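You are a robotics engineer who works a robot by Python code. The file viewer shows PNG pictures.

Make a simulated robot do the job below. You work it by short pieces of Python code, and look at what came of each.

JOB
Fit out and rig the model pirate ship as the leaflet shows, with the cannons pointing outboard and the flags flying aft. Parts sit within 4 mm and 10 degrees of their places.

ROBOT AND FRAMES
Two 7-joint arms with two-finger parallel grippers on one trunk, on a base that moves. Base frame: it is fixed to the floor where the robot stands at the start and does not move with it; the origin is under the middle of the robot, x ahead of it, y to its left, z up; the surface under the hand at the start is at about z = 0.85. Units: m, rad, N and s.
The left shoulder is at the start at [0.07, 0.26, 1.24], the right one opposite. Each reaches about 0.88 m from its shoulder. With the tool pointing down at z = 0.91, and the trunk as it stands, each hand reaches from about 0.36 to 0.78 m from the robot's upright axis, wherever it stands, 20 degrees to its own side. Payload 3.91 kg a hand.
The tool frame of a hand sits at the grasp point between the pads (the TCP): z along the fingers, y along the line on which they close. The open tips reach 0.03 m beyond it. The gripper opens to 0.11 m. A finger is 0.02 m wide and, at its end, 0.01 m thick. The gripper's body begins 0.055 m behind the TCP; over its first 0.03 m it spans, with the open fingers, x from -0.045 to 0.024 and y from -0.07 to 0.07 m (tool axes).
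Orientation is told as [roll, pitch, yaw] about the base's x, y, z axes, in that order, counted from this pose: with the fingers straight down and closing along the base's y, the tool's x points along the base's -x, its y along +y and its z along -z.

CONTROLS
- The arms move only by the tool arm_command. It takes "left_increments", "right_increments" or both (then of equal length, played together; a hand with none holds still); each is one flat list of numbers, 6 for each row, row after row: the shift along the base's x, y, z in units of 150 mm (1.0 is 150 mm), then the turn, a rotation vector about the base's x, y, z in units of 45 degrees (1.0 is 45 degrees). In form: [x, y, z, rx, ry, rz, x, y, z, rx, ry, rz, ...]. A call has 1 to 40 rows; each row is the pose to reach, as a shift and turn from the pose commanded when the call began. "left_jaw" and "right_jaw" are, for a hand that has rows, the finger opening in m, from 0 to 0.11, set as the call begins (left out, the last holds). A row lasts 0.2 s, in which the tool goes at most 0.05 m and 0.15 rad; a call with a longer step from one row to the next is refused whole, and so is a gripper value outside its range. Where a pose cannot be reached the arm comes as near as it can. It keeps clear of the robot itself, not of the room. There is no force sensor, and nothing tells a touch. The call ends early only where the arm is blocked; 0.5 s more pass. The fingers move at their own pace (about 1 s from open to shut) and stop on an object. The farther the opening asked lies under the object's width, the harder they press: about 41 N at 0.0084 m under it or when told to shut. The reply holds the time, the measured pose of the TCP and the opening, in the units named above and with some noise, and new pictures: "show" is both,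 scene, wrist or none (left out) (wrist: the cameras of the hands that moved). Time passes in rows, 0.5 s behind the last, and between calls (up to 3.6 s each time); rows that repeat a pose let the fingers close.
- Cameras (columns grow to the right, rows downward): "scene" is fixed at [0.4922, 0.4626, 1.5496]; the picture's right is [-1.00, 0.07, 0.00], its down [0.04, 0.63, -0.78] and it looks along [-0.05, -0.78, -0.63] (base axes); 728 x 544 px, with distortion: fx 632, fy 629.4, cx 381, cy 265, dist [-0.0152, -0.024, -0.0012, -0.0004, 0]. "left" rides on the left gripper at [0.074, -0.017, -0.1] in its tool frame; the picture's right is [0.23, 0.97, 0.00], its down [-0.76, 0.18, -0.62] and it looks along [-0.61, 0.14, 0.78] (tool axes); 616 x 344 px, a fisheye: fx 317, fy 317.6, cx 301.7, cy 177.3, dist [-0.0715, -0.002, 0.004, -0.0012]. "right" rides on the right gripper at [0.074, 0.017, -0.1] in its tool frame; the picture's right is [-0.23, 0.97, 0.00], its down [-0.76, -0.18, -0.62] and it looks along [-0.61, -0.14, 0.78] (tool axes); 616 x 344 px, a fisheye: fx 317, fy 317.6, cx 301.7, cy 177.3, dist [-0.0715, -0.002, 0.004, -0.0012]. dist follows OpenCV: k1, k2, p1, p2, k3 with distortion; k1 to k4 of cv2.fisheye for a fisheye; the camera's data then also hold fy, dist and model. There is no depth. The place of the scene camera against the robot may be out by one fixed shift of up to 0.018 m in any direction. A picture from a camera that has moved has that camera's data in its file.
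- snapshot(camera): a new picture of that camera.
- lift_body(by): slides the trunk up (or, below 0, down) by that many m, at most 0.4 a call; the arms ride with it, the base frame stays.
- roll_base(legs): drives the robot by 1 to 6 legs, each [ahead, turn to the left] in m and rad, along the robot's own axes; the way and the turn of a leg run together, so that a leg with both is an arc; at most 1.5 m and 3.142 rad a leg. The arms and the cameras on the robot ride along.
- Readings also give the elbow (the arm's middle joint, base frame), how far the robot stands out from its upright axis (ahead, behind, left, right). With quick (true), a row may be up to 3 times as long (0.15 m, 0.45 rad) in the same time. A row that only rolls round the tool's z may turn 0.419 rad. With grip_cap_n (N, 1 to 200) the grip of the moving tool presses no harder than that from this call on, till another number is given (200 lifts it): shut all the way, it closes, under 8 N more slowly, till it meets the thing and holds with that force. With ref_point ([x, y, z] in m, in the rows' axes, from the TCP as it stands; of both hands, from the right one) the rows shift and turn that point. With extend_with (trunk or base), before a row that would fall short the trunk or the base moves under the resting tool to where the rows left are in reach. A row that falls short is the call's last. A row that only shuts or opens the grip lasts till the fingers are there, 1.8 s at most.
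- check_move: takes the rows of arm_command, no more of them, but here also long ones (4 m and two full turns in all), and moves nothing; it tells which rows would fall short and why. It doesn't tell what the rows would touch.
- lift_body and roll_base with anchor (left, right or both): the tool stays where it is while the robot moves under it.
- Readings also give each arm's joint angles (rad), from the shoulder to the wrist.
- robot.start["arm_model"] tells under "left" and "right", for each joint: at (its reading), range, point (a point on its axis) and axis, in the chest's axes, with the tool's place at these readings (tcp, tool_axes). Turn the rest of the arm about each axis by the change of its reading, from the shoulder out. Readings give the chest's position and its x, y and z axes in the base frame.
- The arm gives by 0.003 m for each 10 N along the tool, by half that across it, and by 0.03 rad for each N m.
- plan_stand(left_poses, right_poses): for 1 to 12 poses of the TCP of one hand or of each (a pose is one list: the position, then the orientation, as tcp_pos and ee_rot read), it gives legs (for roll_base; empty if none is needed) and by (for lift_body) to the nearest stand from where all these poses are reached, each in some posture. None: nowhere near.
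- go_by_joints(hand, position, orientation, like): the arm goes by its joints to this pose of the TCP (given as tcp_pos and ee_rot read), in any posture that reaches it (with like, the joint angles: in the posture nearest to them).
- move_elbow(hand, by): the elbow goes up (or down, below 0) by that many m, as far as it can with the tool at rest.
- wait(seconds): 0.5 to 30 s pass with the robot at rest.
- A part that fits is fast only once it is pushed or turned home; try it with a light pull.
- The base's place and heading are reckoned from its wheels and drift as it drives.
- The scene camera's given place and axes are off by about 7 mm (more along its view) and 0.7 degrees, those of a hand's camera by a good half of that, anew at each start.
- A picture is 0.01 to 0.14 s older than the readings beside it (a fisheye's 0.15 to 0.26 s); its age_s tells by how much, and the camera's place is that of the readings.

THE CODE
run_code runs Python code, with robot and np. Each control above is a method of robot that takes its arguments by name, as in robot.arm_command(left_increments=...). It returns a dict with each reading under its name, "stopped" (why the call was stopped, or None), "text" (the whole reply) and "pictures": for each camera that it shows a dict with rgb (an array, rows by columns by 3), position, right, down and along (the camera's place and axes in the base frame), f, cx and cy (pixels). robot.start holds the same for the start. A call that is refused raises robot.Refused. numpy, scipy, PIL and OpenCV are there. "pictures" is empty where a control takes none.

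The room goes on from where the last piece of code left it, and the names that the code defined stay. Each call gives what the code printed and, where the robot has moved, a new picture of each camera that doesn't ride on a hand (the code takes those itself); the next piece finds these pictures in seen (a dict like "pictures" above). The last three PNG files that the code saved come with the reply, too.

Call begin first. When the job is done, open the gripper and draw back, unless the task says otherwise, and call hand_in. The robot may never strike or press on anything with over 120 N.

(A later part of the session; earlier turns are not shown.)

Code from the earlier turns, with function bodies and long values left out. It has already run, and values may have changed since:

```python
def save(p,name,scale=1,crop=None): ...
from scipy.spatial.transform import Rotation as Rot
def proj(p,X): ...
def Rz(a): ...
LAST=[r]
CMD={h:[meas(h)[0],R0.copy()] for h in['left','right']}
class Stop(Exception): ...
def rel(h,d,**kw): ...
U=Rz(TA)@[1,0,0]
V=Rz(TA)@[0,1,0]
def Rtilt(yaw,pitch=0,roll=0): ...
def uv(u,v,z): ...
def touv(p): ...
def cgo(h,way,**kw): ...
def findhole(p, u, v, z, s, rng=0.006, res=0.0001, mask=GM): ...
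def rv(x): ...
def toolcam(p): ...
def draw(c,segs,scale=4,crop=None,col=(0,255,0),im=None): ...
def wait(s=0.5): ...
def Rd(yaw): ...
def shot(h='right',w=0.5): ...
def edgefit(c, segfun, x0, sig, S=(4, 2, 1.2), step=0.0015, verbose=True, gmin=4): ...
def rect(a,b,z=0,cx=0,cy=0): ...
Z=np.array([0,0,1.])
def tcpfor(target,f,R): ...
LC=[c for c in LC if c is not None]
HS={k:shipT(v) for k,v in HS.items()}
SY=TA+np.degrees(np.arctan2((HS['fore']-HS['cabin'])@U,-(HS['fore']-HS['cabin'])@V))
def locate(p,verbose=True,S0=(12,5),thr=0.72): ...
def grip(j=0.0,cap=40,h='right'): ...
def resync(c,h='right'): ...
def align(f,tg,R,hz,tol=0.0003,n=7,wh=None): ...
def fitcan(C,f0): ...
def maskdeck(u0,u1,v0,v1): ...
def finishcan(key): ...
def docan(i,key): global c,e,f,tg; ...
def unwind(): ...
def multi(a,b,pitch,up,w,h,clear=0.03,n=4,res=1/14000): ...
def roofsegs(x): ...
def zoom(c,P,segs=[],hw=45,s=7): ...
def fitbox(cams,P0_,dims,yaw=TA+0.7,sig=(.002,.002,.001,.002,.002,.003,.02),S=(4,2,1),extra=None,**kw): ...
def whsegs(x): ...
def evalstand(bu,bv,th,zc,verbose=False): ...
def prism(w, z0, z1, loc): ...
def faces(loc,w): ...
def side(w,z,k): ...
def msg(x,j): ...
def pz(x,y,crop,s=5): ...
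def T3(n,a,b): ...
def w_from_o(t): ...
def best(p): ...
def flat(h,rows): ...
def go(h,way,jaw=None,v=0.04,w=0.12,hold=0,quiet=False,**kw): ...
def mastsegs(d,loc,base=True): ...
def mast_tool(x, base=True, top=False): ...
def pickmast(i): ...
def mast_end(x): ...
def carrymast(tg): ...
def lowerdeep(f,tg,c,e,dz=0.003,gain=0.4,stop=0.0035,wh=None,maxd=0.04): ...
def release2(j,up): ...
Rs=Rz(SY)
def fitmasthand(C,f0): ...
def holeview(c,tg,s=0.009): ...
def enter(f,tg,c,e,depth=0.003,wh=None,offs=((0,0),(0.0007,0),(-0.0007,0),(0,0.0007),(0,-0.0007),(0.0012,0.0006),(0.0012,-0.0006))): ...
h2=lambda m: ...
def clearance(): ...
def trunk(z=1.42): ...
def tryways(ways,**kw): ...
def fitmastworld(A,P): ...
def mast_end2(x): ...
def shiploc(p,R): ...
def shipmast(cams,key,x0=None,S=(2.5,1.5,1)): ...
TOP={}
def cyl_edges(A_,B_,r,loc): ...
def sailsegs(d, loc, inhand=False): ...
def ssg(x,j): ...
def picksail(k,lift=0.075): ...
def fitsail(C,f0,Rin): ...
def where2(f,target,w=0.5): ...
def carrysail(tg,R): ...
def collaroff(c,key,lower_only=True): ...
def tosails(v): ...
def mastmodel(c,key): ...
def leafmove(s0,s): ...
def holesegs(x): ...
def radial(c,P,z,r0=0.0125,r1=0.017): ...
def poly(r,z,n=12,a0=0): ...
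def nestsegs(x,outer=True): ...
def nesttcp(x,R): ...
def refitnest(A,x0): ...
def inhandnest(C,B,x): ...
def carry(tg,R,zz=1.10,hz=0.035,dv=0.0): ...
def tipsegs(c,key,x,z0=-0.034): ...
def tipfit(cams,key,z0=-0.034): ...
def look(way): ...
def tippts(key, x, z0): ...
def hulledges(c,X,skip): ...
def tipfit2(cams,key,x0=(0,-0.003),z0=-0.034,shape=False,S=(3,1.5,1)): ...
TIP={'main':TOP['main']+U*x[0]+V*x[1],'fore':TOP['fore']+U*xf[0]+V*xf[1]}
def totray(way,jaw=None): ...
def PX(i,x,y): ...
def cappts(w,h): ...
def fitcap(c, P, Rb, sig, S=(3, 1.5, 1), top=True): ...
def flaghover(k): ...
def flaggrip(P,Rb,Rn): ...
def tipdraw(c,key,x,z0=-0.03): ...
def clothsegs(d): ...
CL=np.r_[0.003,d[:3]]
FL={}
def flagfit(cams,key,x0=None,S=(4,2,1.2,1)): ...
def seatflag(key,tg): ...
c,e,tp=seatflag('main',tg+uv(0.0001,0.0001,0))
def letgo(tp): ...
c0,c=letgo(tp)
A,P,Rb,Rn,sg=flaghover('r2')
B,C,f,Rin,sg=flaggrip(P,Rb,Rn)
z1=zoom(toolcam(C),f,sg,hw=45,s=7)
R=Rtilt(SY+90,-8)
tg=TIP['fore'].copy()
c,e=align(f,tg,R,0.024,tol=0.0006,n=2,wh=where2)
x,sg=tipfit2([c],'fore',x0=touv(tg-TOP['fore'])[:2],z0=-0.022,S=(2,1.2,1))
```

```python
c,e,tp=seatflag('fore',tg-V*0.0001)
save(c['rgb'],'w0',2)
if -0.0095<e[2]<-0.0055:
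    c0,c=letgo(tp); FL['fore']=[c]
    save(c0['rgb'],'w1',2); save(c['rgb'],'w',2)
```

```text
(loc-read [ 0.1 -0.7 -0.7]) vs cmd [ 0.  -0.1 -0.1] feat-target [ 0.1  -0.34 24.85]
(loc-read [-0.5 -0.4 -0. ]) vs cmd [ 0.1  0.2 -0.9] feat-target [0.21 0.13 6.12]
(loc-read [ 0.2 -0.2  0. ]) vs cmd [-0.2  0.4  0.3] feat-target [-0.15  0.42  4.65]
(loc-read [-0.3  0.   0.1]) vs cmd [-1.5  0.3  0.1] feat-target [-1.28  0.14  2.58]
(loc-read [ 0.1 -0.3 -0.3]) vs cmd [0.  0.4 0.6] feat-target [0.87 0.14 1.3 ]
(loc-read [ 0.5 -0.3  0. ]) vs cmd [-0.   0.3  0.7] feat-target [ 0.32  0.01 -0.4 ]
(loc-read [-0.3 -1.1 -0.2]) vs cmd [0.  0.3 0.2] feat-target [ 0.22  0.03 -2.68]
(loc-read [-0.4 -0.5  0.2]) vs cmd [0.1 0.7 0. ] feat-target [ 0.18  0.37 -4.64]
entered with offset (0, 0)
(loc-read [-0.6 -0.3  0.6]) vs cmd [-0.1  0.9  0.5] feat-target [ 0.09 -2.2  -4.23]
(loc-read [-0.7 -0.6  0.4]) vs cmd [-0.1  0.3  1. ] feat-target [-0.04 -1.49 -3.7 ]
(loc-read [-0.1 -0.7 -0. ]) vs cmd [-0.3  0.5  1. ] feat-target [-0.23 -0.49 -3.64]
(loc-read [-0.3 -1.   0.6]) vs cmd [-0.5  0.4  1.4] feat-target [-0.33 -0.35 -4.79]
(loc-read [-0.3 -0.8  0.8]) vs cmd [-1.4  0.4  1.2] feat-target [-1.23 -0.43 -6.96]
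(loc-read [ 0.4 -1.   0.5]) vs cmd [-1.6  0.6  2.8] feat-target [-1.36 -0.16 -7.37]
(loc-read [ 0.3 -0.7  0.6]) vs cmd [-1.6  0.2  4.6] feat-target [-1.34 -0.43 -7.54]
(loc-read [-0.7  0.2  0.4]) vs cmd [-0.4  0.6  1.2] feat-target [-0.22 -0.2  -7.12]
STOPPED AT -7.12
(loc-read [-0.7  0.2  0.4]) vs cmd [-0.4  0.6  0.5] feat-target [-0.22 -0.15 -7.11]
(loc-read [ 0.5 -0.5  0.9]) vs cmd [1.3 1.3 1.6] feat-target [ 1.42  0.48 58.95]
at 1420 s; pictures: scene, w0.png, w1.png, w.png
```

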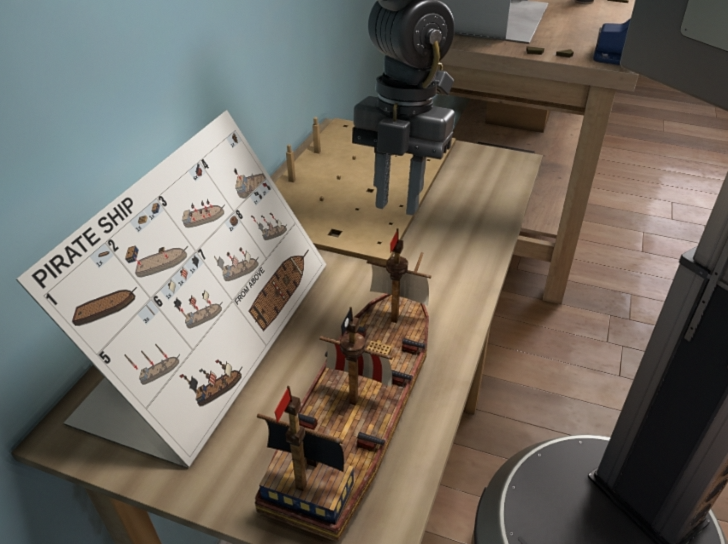

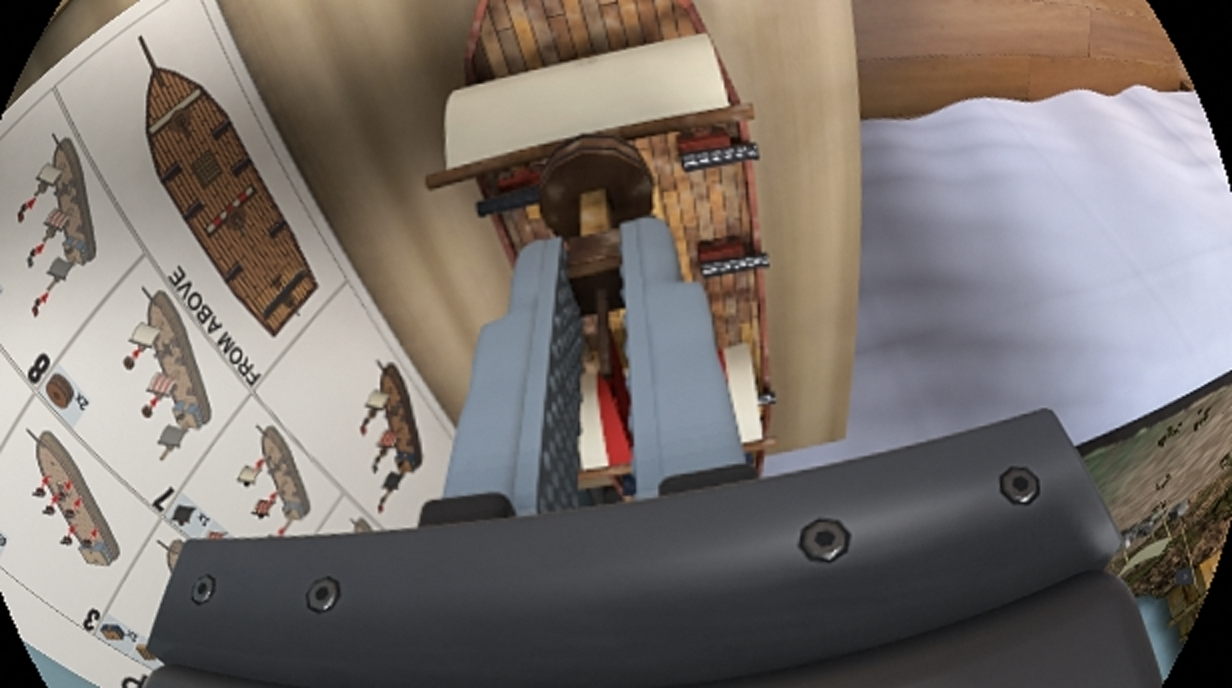

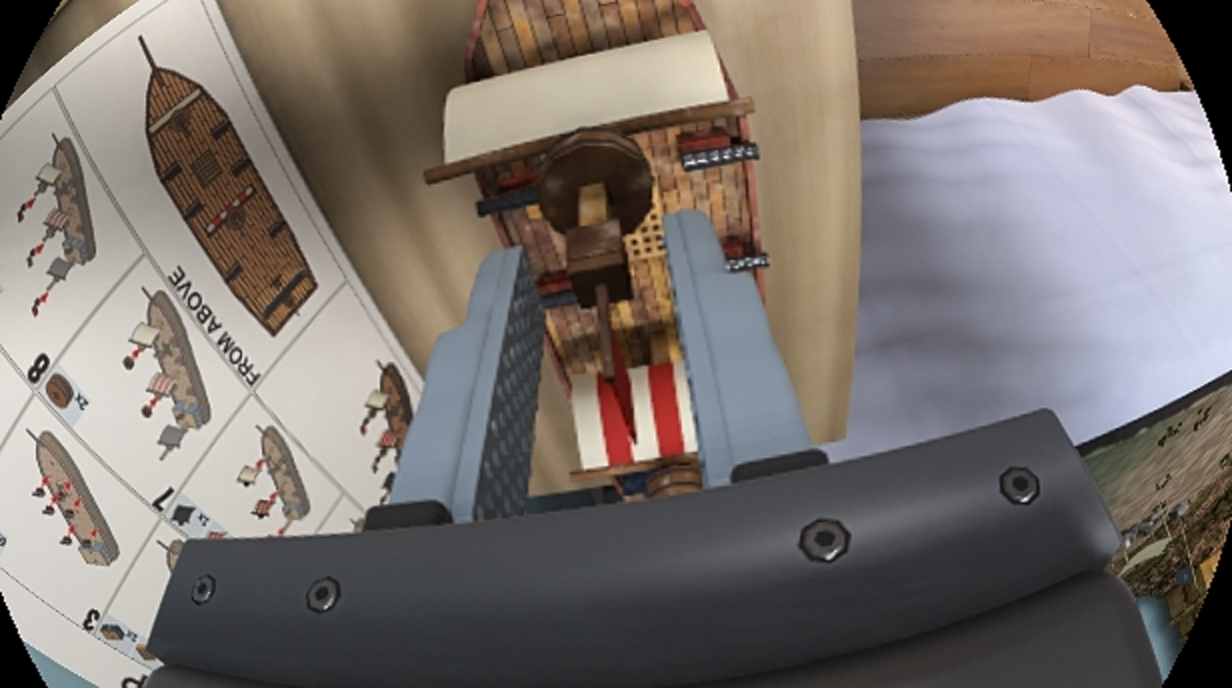

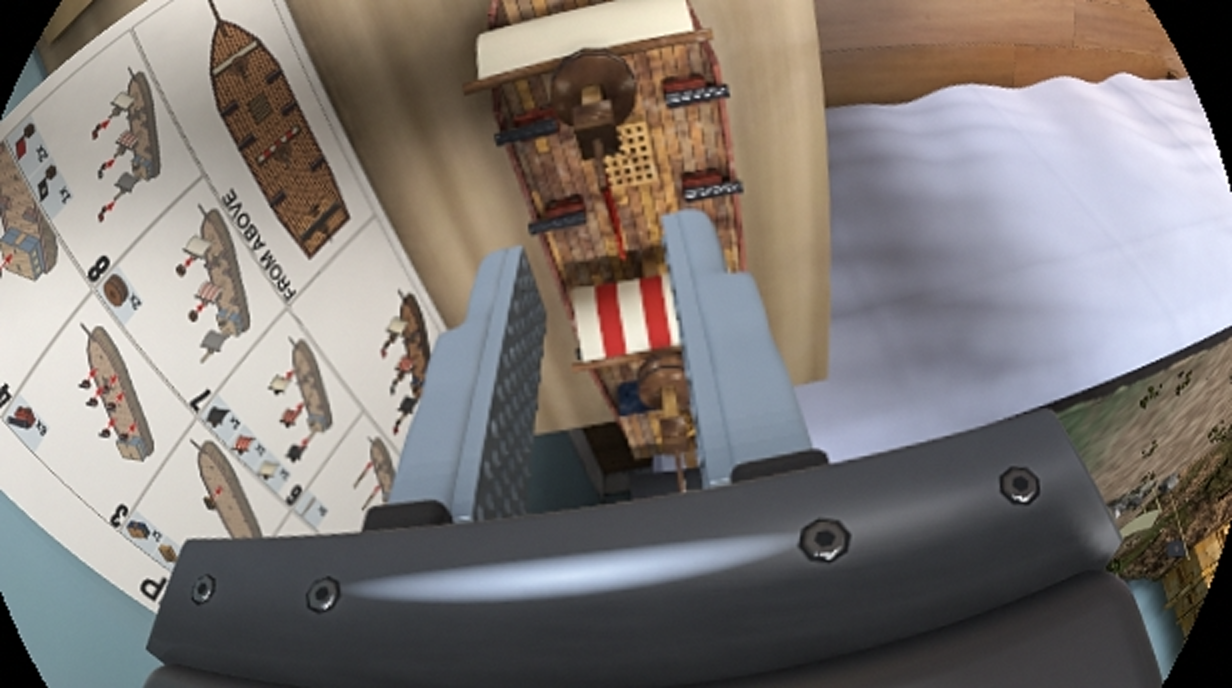

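```python
FL['fore'].append(look([(uv(.50,-.03,1.115),Rtilt(80,-4)),(uv(.53,-.03,1.115),Rd(120))]))
rel('right',[0,0,0],jaw=0.09,hold=4,quiet=True)
FL['fore'].append(look([(uv(.55,-.025,1.115),Rd(155)),(uv(.55,-.025,1.075),Rd(155))]))
FL['main'].append(look([(uv(.55,.135,1.075),Rd(155))]))
FL['main'].append(look([(uv(.55,.135,1.115),Rd(155)),(uv(.53,.125,1.115),Rd(120))]))
FL['miz2']=[look([(uv(.55,.2,1.14),Rd(150)),(uv(.55,.285,1.14),Rd(155)),(uv(.55,.285,1.105),Rd(155))]),look([(uv(.55,.285,1.145),Rd(155)),(uv(.53,.27,1.145),Rd(120))])]
ims=[]
for k,key in(('fore','fore'),('main','main'),('miz2','miz')):
    x,sg=flagfit(FL[k],key,[0,-0.0032,0,np.radians(-6.5),0,0])
    ims.append(np.hstack([zoom(FL[k][j%len(FL[k])],TIP[key]+Z*0.005+V*0.008,sg(x,j%len(FL[k])),hw=45,s=5) for j in range(3)]))
save(np.vstack(ims),'z'); save(FL['main'][1]['rgb'],'w',2)
```

```text
loc loc loc loc loc loc edgefit n 563 med px 0.23 x [  -0.5    -2.83    0.17 -103.3   -12.13   -6.06]
fore cap bottom from plumb/nominal mm [-0.5 -2.8  0.2] rot about U,V,Z deg [-5.9 -0.7 -0.3] total 6.0
edgefit n 587 med px 0.20 x [ -0.54  -3.12  -0.73 -93.93 -18.77  -9.24]
main cap bottom from plumb/nominal mm [-0.5 -3.1 -0.7] rot about U,V,Z deg [-5.4 -1.1 -0.5] total 5.5
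edgefit n 465 med px 0.20 x [   0.01   -3.8     0.61 -103.01  -19.6     7.05]
miz cap bottom from plumb/nominal mm [ 0.  -3.8  0.6] rot about U,V,Z deg [-5.9 -1.1  0.4] total 6.0
at 1439 s; pictures: scene, z.png, w.png
```

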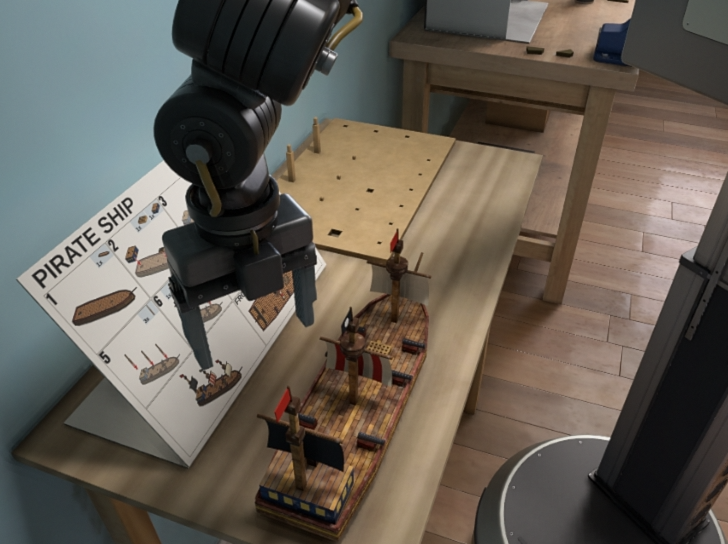

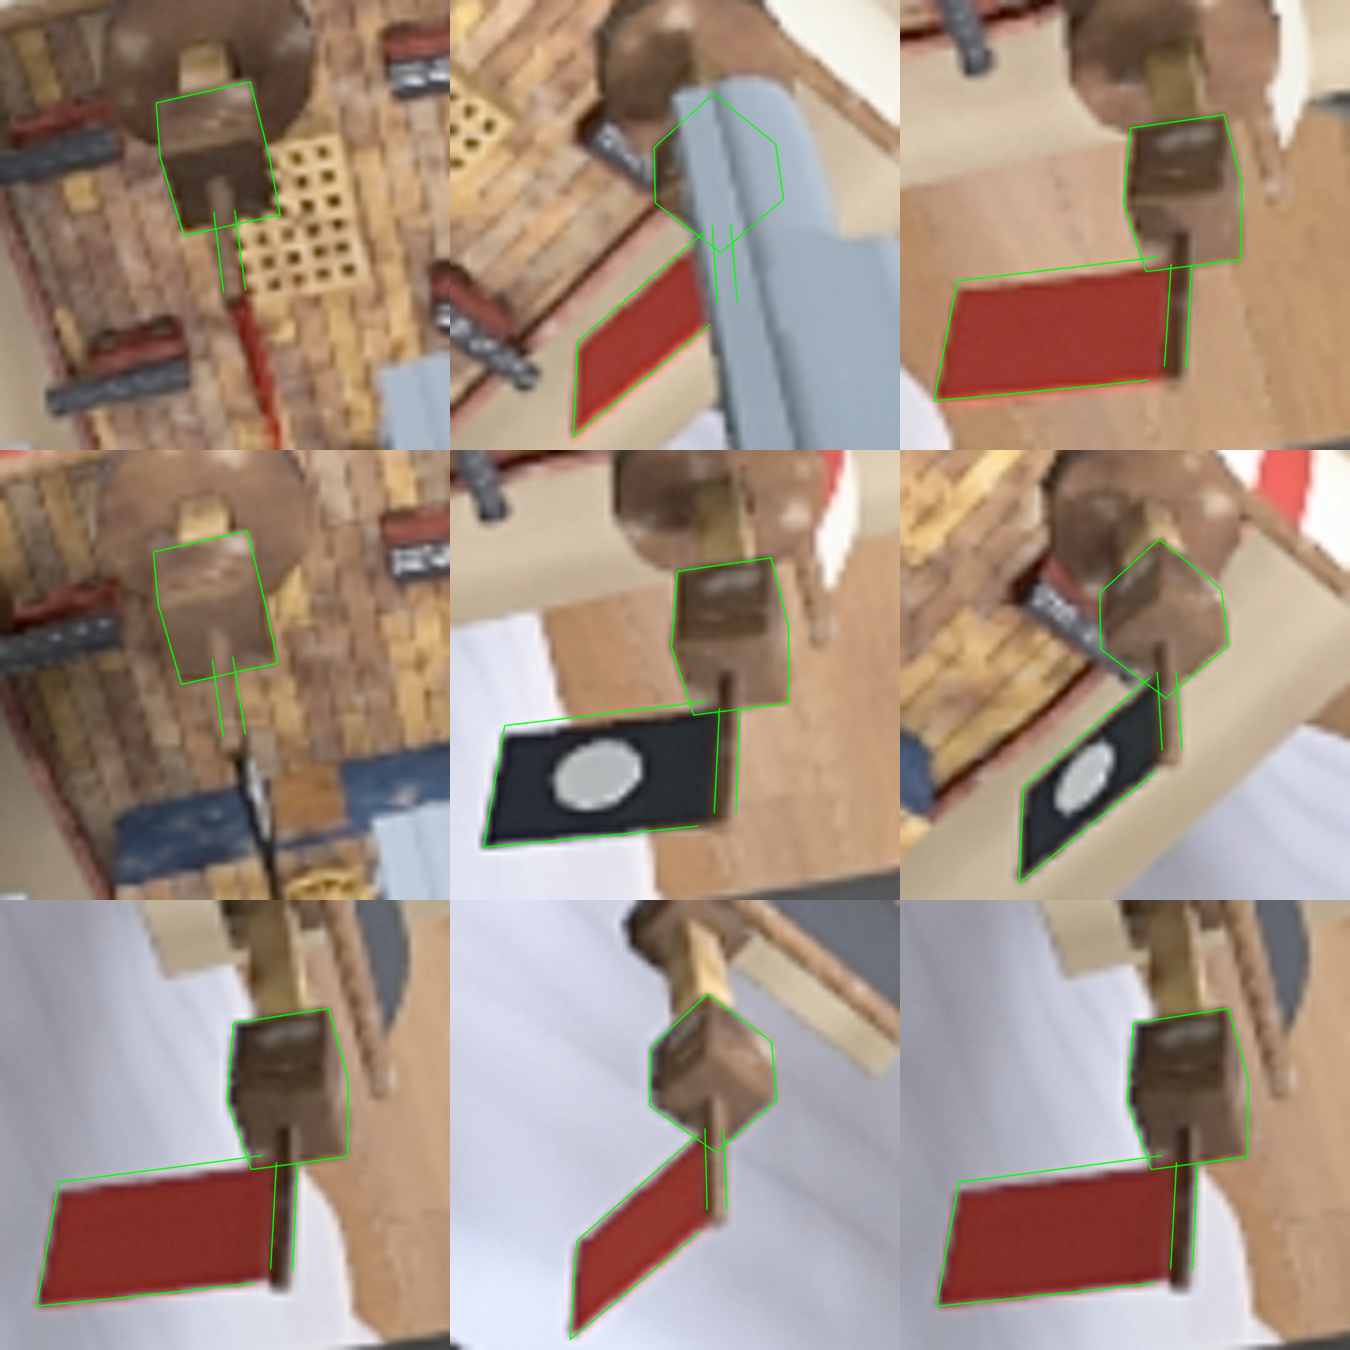

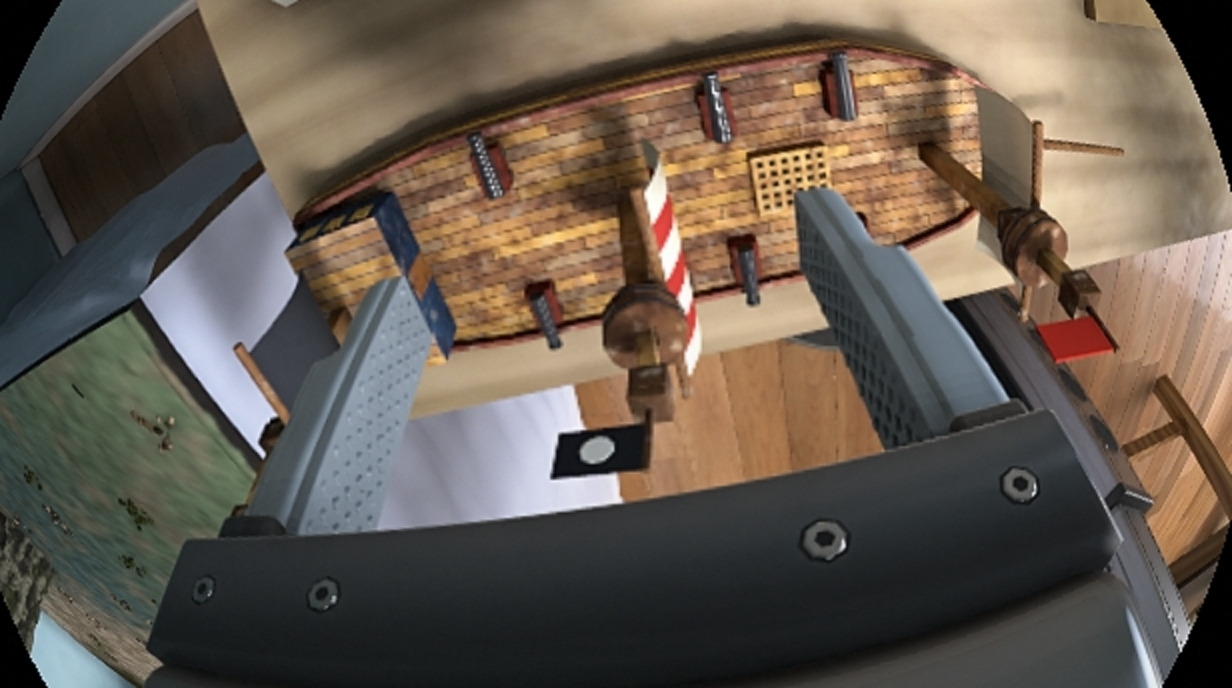

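```python
for k,v in list(globals().items()):
    if isinstance(v,list) and v and isinstance(v[0],dict) and 'rgb' in v[0]:
        print(k,len(v),[tuple(np.round(touv(c['tool'][0]),2)) for c in v[:8] if 'tool' in c])
    elif isinstance(v,np.ndarray) and v.size>20000: print('arr',k,v.shape)
```

```text
arr a (420, 840, 3)
arr b (448, 1344, 3)
LP 19 [(np.float64(0.69), np.float64(-0.08), np.float64(1.07))]
arr im (960, 1440, 3)
TP 10 []
SP 18 []
arr GM (344, 616)
arr yy (344, 616)
cams 3 [(np.float64(0.72), np.float64(-0.31), np.float64(0.97)), (np.float64(0.72), np.float64(-0.39), np.float64(0.96)), (np.float64(0.72), np.float64(-0.46), np.float64(0.96))]
arr MG (726, 2151, 3)
arr acc (726, 2151, 3)
arr ws (726, 2151)
arr GMs (344, 616)
arr w (726, 2151)
arr MOS (726, 2151, 3)
arr MH (726, 2151)
arr DM (726, 2151)
TC 11 [(np.float64(0.58), np.float64(-0.3), np.float64(1.06)), (np.float64(0.68), np.float64(-0.36), np.float64(1.06)), (np.float64(0.76), np.float64(-0.37), np.float64(1.07)), (np.float64(0.66), np.float64(-0.45), np.float64(1.08)), (np.float64(0.68), np.float64(-0.36), np.float64(1.0)), (np.float64(0.62), np.float64(-0.27), np.float64(1.0)), (np.float64(0.66), np.float64(-0.28), np.float64(0.99)), (np.float64(0.68), np.float64(-0.29), np.float64(0.98))]
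SP2 20 []
LC 20 [(np.float64(0.49), np.float64(0.24), np.float64(1.0)), (np.float64(0.49), np.float64(0.12), np.float64(0.96)), (np.float64(0.49), np.float64(0.1), np.float64(0.97)), (np.float64(0.48), np.float64(0.04), np.float64(0.95)), (np.float64(0.48), np.float64(0.2), np.float64(0.98)), (np.float64(0.48), np.float64(0.25), np.float64(0.97)), (np.float64(0.47), np.float64(0.18), np.float64(0.95)), (np.float64(0.47), np.float64(0.2), np.float64(1.08))]
use 5 [(np.float64(0.49), np.float64(0.24), np.float64(1.0)), (np.float64(0.49), np.float64(0.12), np.float64(0.96)), (np.float64(0.48), np.float64(0.2), np.float64(0.98)), (np.float64(0.48), np.float64(0.25), np.float64(0.97)), (np.float64(0.47), np.float64(0.2), np.float64(1.08))]
Ws 4 [(np.float64(0.67), np.float64(-0.31), np.float64(0.93)), (np.float64(0.67), np.float64(-0.31), np.float64(0.92)), (np.float64(0.67), np.float64(-0.35), np.float64(0.92)), (np.float64(0.66), np.float64(-0.31), np.float64(0.93))]
M2 2 [(np.float64(0.73), np.float64(-0.56), np.float64(0.98)), (np.float64(0.74), np.float64(-0.58), np.float64(0.95))]
MV 8 [(np.float64(0.48), np.float64(-0.01), np.float64(1.07)), (np.float64(0.49), np.float64(-0.05), np.float64(1.08)), (np.float64(0.49), np.float64(0.1), np.float64(1.08)), (np.float64(0.48), np.float64(0.14), np.float64(1.08)), (np.float64(0.49), np.float64(0.06), np.float64(1.08)), (np.float64(0.49), np.float64(0.2), np.float64(1.11)), (np.float64(0.48), np.float64(0.27), np.float64(1.11)), (np.float64(0.49), np.float64(0.23), np.float64(1.11))]
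cs 4 [(np.float64(0.49), np.float64(0.13), np.float64(1.09)), (np.float64(0.54), np.float64(0.12), np.float64(1.09)), (np.float64(0.5), np.float64(0.13), np.float64(1.09)), (np.float64(0.47), np.float64(0.12), np.float64(1.09))]
SS 4 [(np.float64(0.8), np.float64(-0.35), np.float64(0.99)), (np.float64(0.79), np.float64(-0.4), np.float64(0.99)), (np.float64(0.77), np.float64(-0.35), np.float64(0.96)), (np.float64(0.79), np.float64(-0.31), np.float64(1.0))]
arr w1 (344, 616, 3)
arr im2 (700, 700, 3)
N 2 [(np.float64(0.76), np.float64(-0.25), np.float64(0.96)), (np.float64(0.75), np.float64(-0.24), np.float64(0.93))]
M 2 [(np.float64(0.77), np.float64(-0.3), np.float64(0.99)), (np.float64(0.77), np.float64(-0.4), np.float64(0.99))]
cf 3 [(np.float64(0.49), np.float64(-0.03), np.float64(1.09)), (np.float64(0.5), np.float64(-0.04), np.float64(1.09)), (np.float64(0.53), np.float64(-0.04), np.float64(1.09))]
FV 6 [(np.float64(0.72), np.float64(-0.31), np.float64(0.97)), (np.float64(0.72), np.float64(-0.39), np.float64(0.96)), (np.float64(0.72), np.float64(-0.46), np.float64(0.96)), (np.float64(0.75), np.float64(-0.46), np.float64(0.96)), (np.float64(0.75), np.float64(-0.38), np.float64(0.96)), (np.float64(0.75), np.float64(-0.3), np.float64(0.96))]
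cm 3 [(np.float64(0.53), np.float64(0.28), np.float64(1.14)), (np.float64(0.54), np.float64(0.29), np.float64(1.11)), (np.float64(0.49), np.float64(0.28), np.float64(1.14))]
arr z1 (630, 630, 3)
at 1439 s; pictures: none, as the robot has not moved
```

```python
for i,c in enumerate(LC): print(i,np.round(touv(c['tool'][0]),3),round(np.degrees(np.arctan2(-c['tool'][1][1,0],-c['tool'][1][0,0]))),c.get('jaw'))
ims=[]
for key in('main','fore','miz'):
    P=HS[key]; row=[]
    for i,c in enumerate(LC):
        m=proj(c,P)
        if not(30<m[0]<586 and 15<m[1]<230) or np.linalg.norm(c['position']-P)>0.26: continue
        u,v,z=touv(P); uu,vv,sc=findhole(c,u,v,z,0.0097,rng=0.002)
        if sc<0.75: continue
        sg=lambda x: np.array(rect(x[2],x[3]))@Rs.T+uv(x[0],x[1],z)
        x=edgefit(c,sg,[uu,vv,0.0097,0.0097],[.001,.001,.001,.001],S=(1.5,1),step=0.0004,verbose=False)
        print(key,i,'dist %.2f'%np.linalg.norm(c['position']-P),np.round(x*1000,2))
        row.append(zoom(c,P,sg(x),hw=18,s=6))
    if row: ims.append(np.hstack((row*6)[:6]))
save(np.vstack(ims),'z')
```

```text
0 [0.49 0.24 1.  ] 67 0.11
1 [0.492 0.119 0.958] 67 0.11
2 [0.491 0.098 0.969] 67 0.11
3 [0.478 0.04  0.95 ] 67 0.11
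4 [0.478 0.2   0.982] 110 0.11
5 [0.479 0.25  0.969] 157 0.11
6 [0.469 0.177 0.954] 157 0.11
7 [0.468 0.199 1.079] 157 0.11
8 [0.477 0.096 0.95 ] 157 0.11
9 [ 0.472 -0.004  0.946] 157 0.11
10 [0.481 0.048 1.001] 157 0.11
11 [0.478 0.057 0.95 ] -160 0.11
12 [ 0.49  -0.002  0.96 ] -113 0.11
13 [0.489 0.202 0.981] -113 0.11
14 [0.478 0.16  0.981] -113 0.11
15 [0.478 0.119 0.959] -70 0.11
16 [0.499 0.038 0.96 ] -23 0.11
17 [0.489 0.079 1.05 ] -70 0.11
18 [0.477 0.06  0.959] -113 0.11
19 [0.47  0.099 0.95 ] 157 0.11
main 1 dist 0.19 [491.45 136.3    9.14   9.08]
main 2 dist 0.20 [491.4  135.84   9.06   8.98]
main 5 dist 0.22 [491.79 137.7    9.25   9.2 ]
main 6 dist 0.17 [491.88 137.18   9.22   9.21]
main 8 dist 0.19 [491.64 136.61   9.18   9.05]
main 9 dist 0.23 [491.94 135.72   9.17   8.97]
main 10 dist 0.23 [492.09 136.31   9.2    8.95]
main 11 dist 0.17 [491.95 136.68   9.23   9.21]
main 13 dist 0.23 [491.56 137.95   9.11   9.03]
main 14 dist 0.22 [491.54 137.32   9.19   9.09]
main 15 dist 0.18 [491.16 137.36   9.15   9.15]
main 16 dist 0.20 [491.04 136.41   9.17   9.22]
main 19 dist 0.17 [491.94 136.54   9.26   9.03]
fore 3 dist 0.18 [492.51 -24.29   9.07   9.26]
fore 8 dist 0.21 [492.8  -23.91   9.21   9.22]
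fore 9 dist 0.16 [493.08 -24.55   9.28   9.31]
fore 12 dist 0.19 [492.86 -23.87   9.15   9.09]
fore 16 dist 0.20 [492.23 -24.02   9.1    9.07]
fore 18 dist 0.23 [492.69 -23.25   9.05   8.87]
fore 19 dist 0.20 [493.11 -23.7    9.35   9.2 ]
miz 0 dist 0.21 [490.31 287.85   9.2    9.02]
miz 4 dist 0.22 [490.65 287.55   9.08   9.09]
miz 5 dist 0.17 [490.67 288.27   9.17   9.2 ]
miz 6 dist 0.19 [490.9  287.35   9.15   9.1 ]
miz 8 dist 0.25 [490.43 286.72   9.14   8.99]
miz 19 dist 0.25 [490.83 286.52   9.04   9.04]
at 1439 s; pictures: z.png
```

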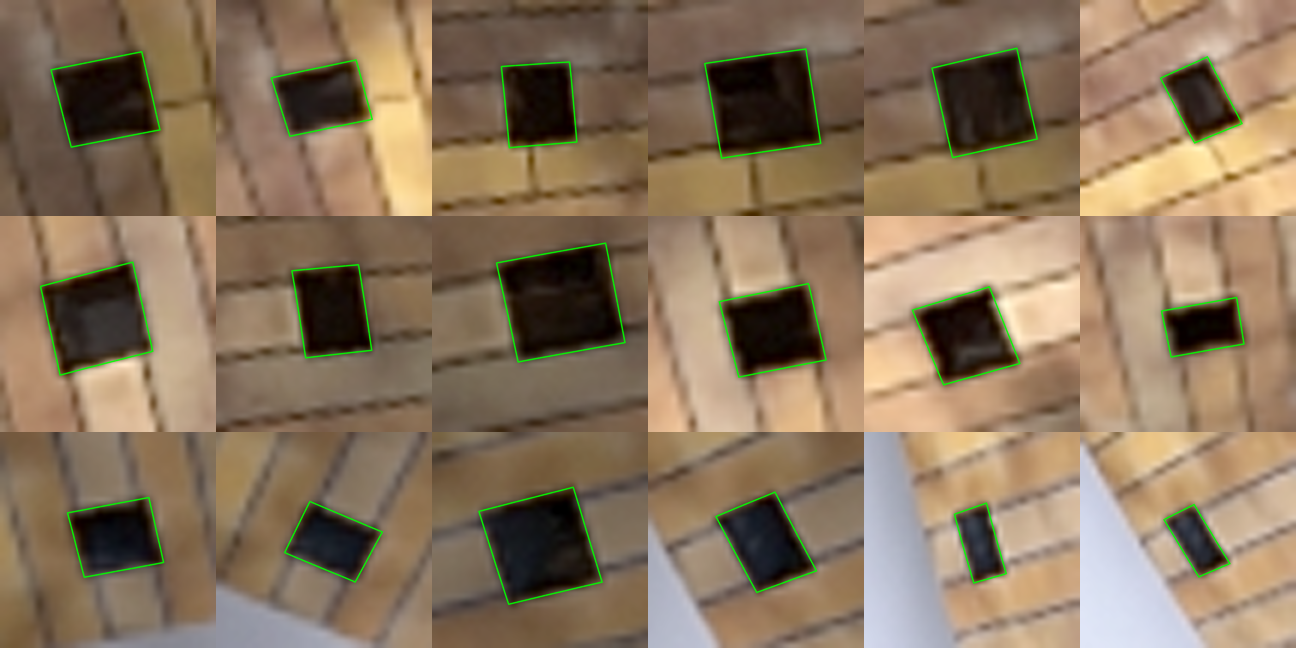

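```python
Rp=Rd(SY+180); JW=0.06
def padpos(c,key):
    t,Rr=c['tool']; p=t+Rr@np.array([0,c['jaw']/2,0.022]); return touv(p-TOP[key]*[0,0,1]-HS[key]*[1,1,0])
def nudge(key,goal):
    b=HS[key]*[1,1,0]+Z*TOP[key][2]
    T=b+V*(-0.018+JW/2)+Z*0.018
    u,v,z=touv(CMD['right'][0]); zs=max(z,T[2]+0.062)
    cgo('right',[(uv(u,v,zs),CMD['right'][1]),(T*[1,1,0]+Z*zs,Rp)],jaw=JW,quiet=True,v=0.02,hold=3)
    cgo('right',[(T+Z*0.05,Rp)],quiet=True,v=0.02,hold=2)
    c=locate(shot(),verbose=False); resync(c); print('pad above',np.round(padpos(c,key)*1000,1))
    cgo('right',[(T,Rp)],quiet=True,v=0.008,hold=2)
    c=locate(shot(),verbose=False); resync(c); first=c
    tgt=goal-0.00555
    for k in range(9):
        p=padpos(c,key); print('pad',np.round(p*1000,1),end=' ')
        d=tgt-p[1]
        if d<0.0004: break
        rel('right',V*(d-0.003 if d>0.005 else min(d*0.7,0.0012)),v=0.0012,hold=2,quiet=True)
        c=locate(shot(),verbose=False)
    pushed=c
    rel('right',-V*0.014,v=0.0012,hold=2,quiet=True); wait(2)
    c=locate(shot(),verbose=False); print()
    return first,pushed,c
def flagv(c,key,v0,t0=-6):
    best_=None
    x,sg=flagfit([c],key,[0,v0,0,np.radians(t0),0,0]); return x,sg
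a,b,c=nudge('miz',0.0025)
save(np.hstack([zoom(k,TOP['miz']-Z*0.005+V*0.005,hw=55,s=4) for k in(a,b,c)]),'z'); save(c['rgb'],'w',2)
```

```text
pad above [ -2.4 -18.4  44.4]
pad [  0.5 -18.9  -3.5] pad [-0.7 -8.2 -4.5] pad [-1.4 -7.5 -3.9] pad [-1.5 -7.4 -3.9] pad [-1.7 -6.2 -4. ] pad [-2.6 -6.1 -3.4] pad [-2.4 -5.6 -3.4] pad [-3.2 -4.6 -3.7] pad [-4.3 -4.5 -2.8]
at 1465 s; pictures: scene, z.png, w.png
```

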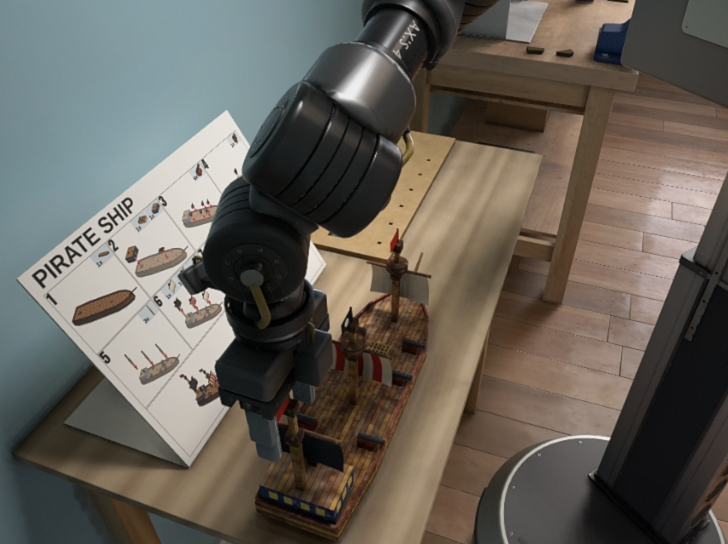

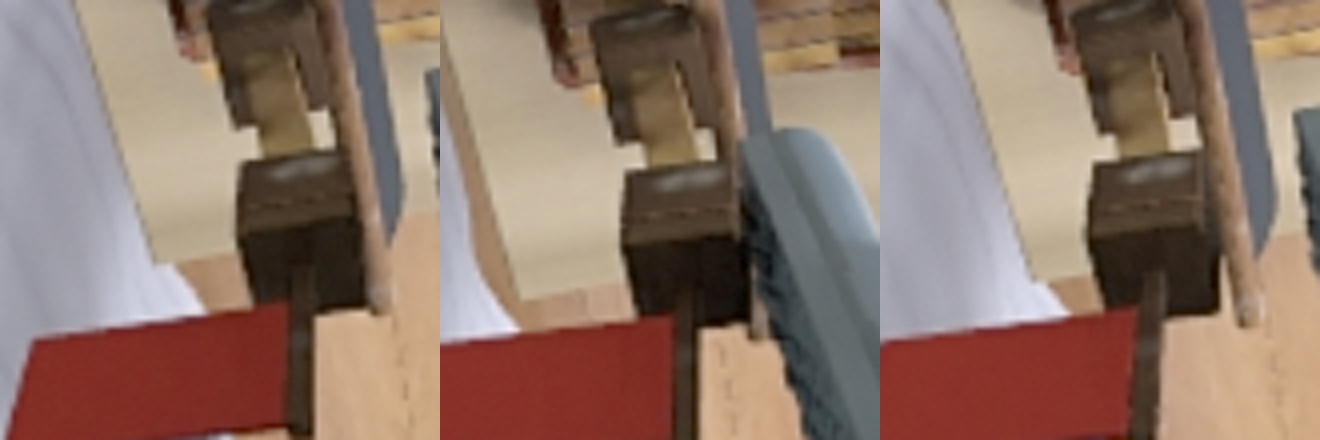

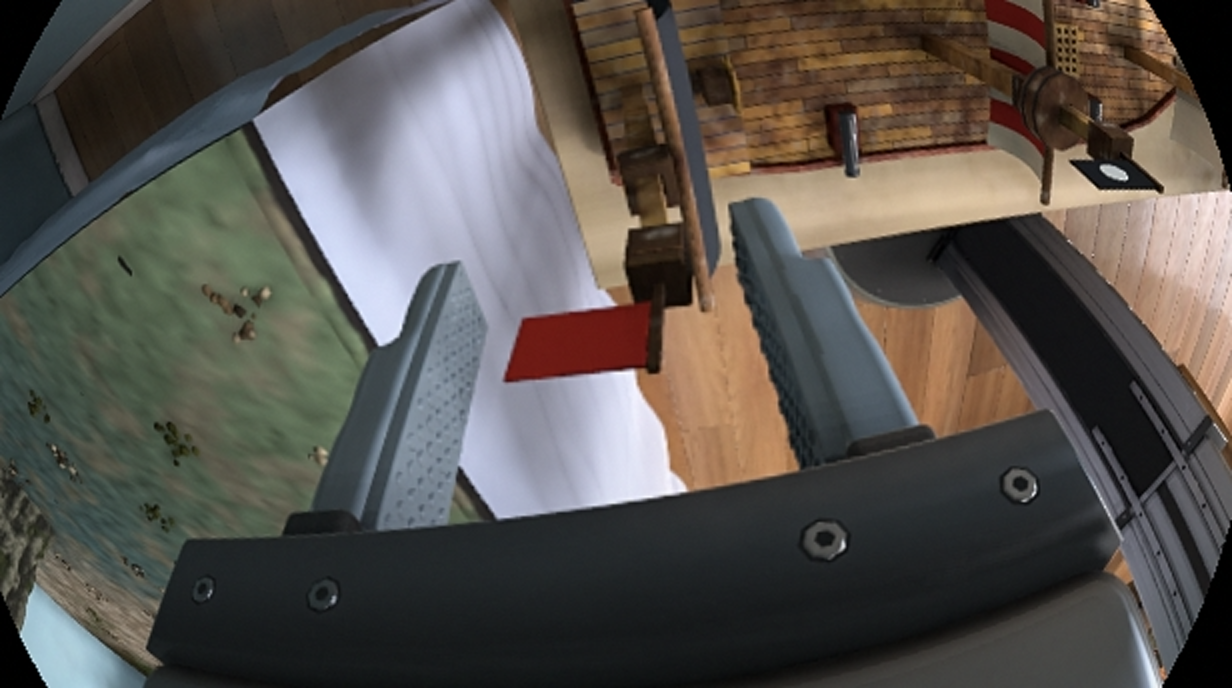

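```python
CL[2]=0.0187
ims=[]
for k,v0,t0 in((a,-0.0037,-6),(b,0.0,-3),(c,-0.002,-8)):
    x,sg=flagfit([k],'miz',[0,v0,0,np.radians(t0),0,0]); ims.append(zoom(k,TOP['miz']+Z*0.005+V*0.008,sg(x,0),hw=58,s=4))
    print('  cmd err',np.round(touv(k['tool'][0]-k['cmd'][0])*1000,1),k['q'],np.round(np.degrees(touv(Rot.from_matrix(k['tool'][1]@k['cmd'][1].T).as_rotvec())),2))
save(np.hstack(ims),'z')
```

```text
edgefit n 271 med px 0.20 x [   0.1    -3.98    0.94 -103.48  -34.79    0.55]
miz cap bottom from plumb/nominal mm [ 0.1 -4.   0.9] rot about U,V,Z deg [-5.9 -2.   0. ] total 6.3
  cmd err [ 0.6 -1.2  0.6] [1.557, -0.244, -2.421, 0.548, -1.026, 0.682, 0.372] [ 0.09 -0.08 -0.28]
edgefit n 191 med px 0.21 x [  -0.23    2.07    0.62   32.66  -62.01 -123.35]
miz cap bottom from plumb/nominal mm [-0.2  2.1  0.6] rot about U,V,Z deg [ 1.9 -3.6 -7.1] total 8.1
  cmd err [-4.9 -7.9  0.4] [1.531, -0.311, -2.573, 0.435, -0.941, 0.838, 0.431] [ 0.53  0.52 -0.01]
edgefit n 257 med px 0.22 x [   0.24   -1.1     0.67 -124.94  -78.09   -6.86]
miz cap bottom from plumb/nominal mm [ 0.2 -1.1  0.7] rot about U,V,Z deg [-7.2 -4.5 -0.4] total 8.5
  cmd err [-4.  -7.1  1.1] [1.569, -0.236, -2.393, 0.572, -1.026, 0.663, 0.377] [ 0.6   0.45 -0.03]
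at 1465 s; pictures: z.png
```

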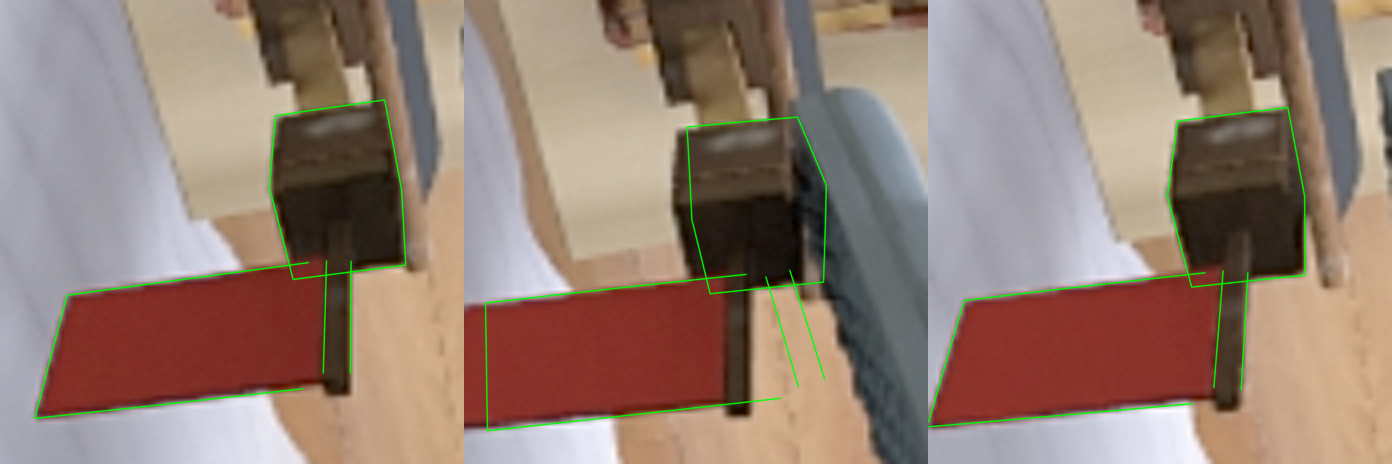

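```python
resync(c)
rel('right',Z*0.07-V*0.002,v=0.01,hold=2,quiet=True)
resync(shot()); print(LAST[0]['chest position'],touv(CMD['right'][0]))
V3=[c,look([(uv(.51,.275,1.145),Rd(120))]),look([(uv(.49,.27,1.14),Rtilt(67,-5))])]
x,sg=flagfit(V3,'miz',[0,-0.0012,0,np.radians(-7),np.radians(-3),0])
save(np.hstack([zoom(k,TOP['miz']+Z*0.005+V*0.008,sg(x,j),hw=50,s=5) for j,k in enumerate(V3)]),'z')
```

```text
[-0.0321, -0.2012, 1.4236] [0.4883 0.2993 1.1449]
loc locate: few 0
NOLOC edgefit n 653 med px 0.20 x [   0.51   -1.16    1.43 -123.22  -64.15    0.94]
miz cap bottom from plumb/nominal mm [ 0.5 -1.2  1.4] rot about U,V,Z deg [-7.1 -3.7  0.1] total 8.0
at 1473 s; pictures: scene, z.png
```

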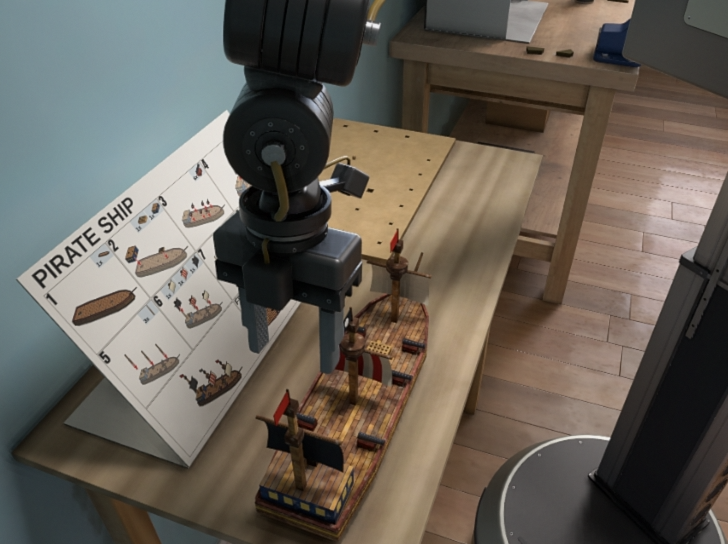

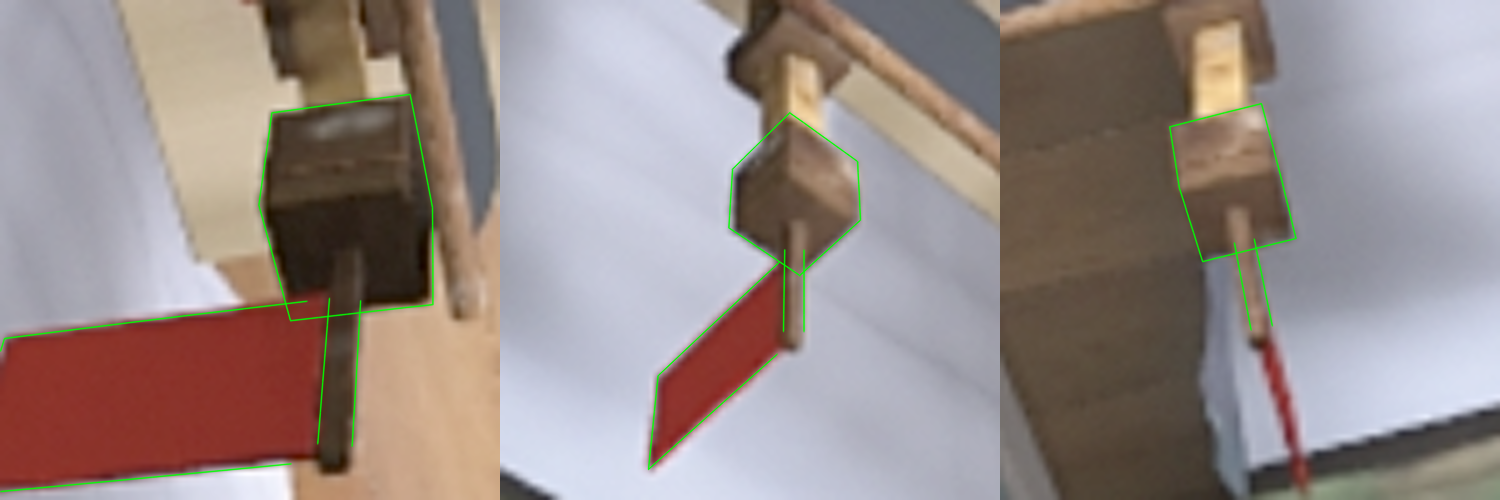

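```python
USELOC=False
R=Rtilt(SY+90,-8); f=np.array([0.0015,0,0.033])
xm=x.copy()
tgc=HS['miz']*[1,1,0]+Z*(TOP['miz'][2]-0.007)+U*0.0002+V*(-0.0012)
cgo('right',[(tcpfor(tgc+Z*0.055,f,R),R)],jaw=0.03,quiet=True,v=0.015,hold=4)
resync(shot())
c,e=align(f,tgc,R,0.02,tol=0.0006,n=3,wh=where2)
c,e=align(f,tgc,R,0.0,tol=0.0004,n=4,wh=where2)
x,sg=flagfit([c],'miz',xm,S=(2,1.5,1.2,1))
pc=HS['miz']*[1,1,0]+Z*(TOP['miz'][2]-0.007)+U*x[0]+V*x[1]+Z*x[2]+rv(x[3]*U+x[4]*V)@(Z*0.008)
print('cap middle in tool',c['tool'][1].T@(pc-c['tool'][0])*1000)
save(draw(c,sg(x,0),2),'w')
```

```text
vs cmd [-0.1  0.1 -0. ] feat-target [-0.14  1.09 53.46]
vs cmd [ 0.2 -2.1  0.9] feat-target [ 0.17 -1.96 24.26]
vs cmd [-0.8  1.2  1.2] feat-target [-0.75  0.57 22.45]
vs cmd [ 0.3 -0.   0.1] feat-target [-0.4   0.59 22.51]
vs cmd [ 1.4  0.6 -2.1] feat-target [1.34 0.57 0.16]
vs cmd [-0.3 -1.2  1.2] feat-target [ 0.12 -0.99  1.24]
vs cmd [-0.5  1.  -0.7] feat-target [-0.46  0.76 -0.31]
edgefit n 149 med px 0.19 x [  -0.1     0.02   -0.12 -150.36  -27.32   -8.95]
miz cap bottom from plumb/nominal mm [-0.1  0.  -0.1] rot about U,V,Z deg [-8.6 -1.6 -0.5] total 8.8
cap middle in tool [-1.2725  0.083  25.2138]
at 1484 s; pictures: scene, w.png
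```

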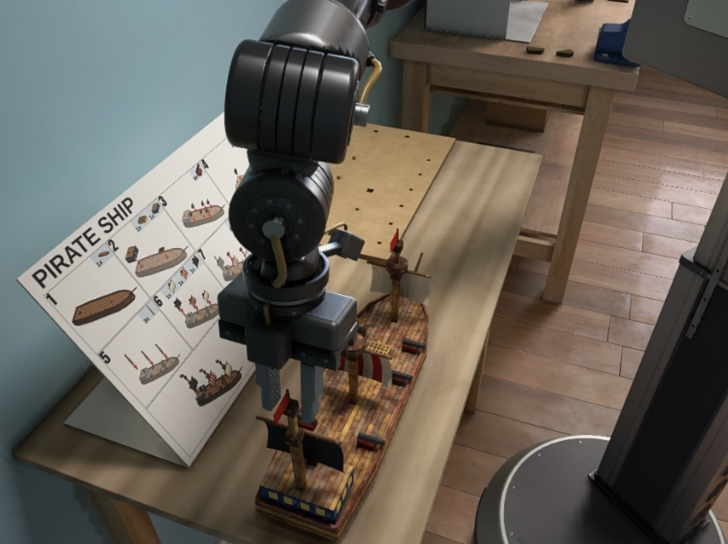

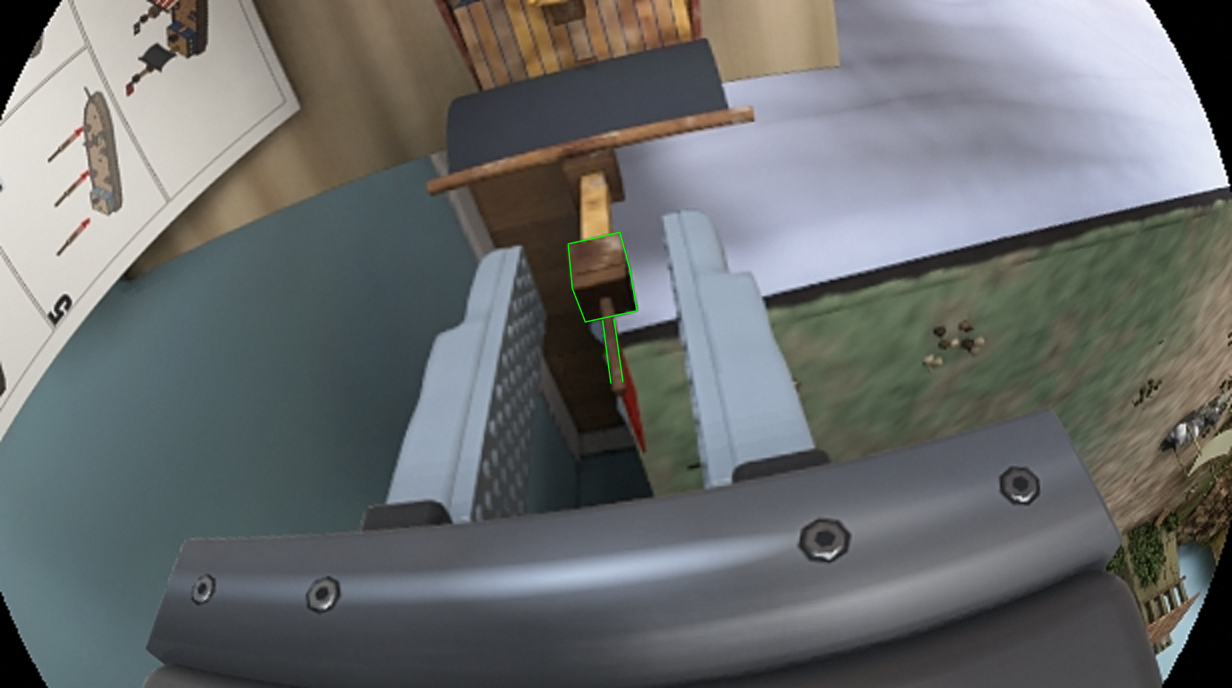

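```python
B=grip(cap=12)
rel('right',[0,0,0],jaw=0.03,hold=5,quiet=True)
c0=shot()
rel('right',Z*0.062,v=0.01,hold=2,quiet=True); resync(shot())
V3=[look([(uv(.49,.255,1.14),Rtilt(67,-3))]),look([(uv(.51,.275,1.145),Rd(120))])]
rel('right',[0,0,0],jaw=0.07,hold=3,quiet=True)
V3.append(look([(uv(.535,.275,1.14),Rd(155)),(uv(.545,.275,1.11),Rd(155))]))
x,sg=flagfit(V3,'miz',[0,-0.0012,0,np.radians(-7),np.radians(-1),0])
save(np.hstack([zoom(k,TOP['miz']+Z*0.005+V*0.008,sg(x,j),hw=50,s=5) for j,k in enumerate(V3)]),'z')
save(np.hstack([zoom(k,TOP['miz']+Z*0.01+V*0.008,hw=70,s=4) for k in(c,B,c0)]),'g')
```

```text
grip 0.0118
locate: few 1
NOLOC loc loc edgefit n 635 med px 0.20 x [   0.74   -1.41    0.76 -124.48  -18.37    3.09]
miz cap bottom from plumb/nominal mm [ 0.7 -1.4  0.8] rot about U,V,Z deg [-7.1 -1.1  0.2] total 7.2
at 1499 s; pictures: scene, z.png, g.png
```

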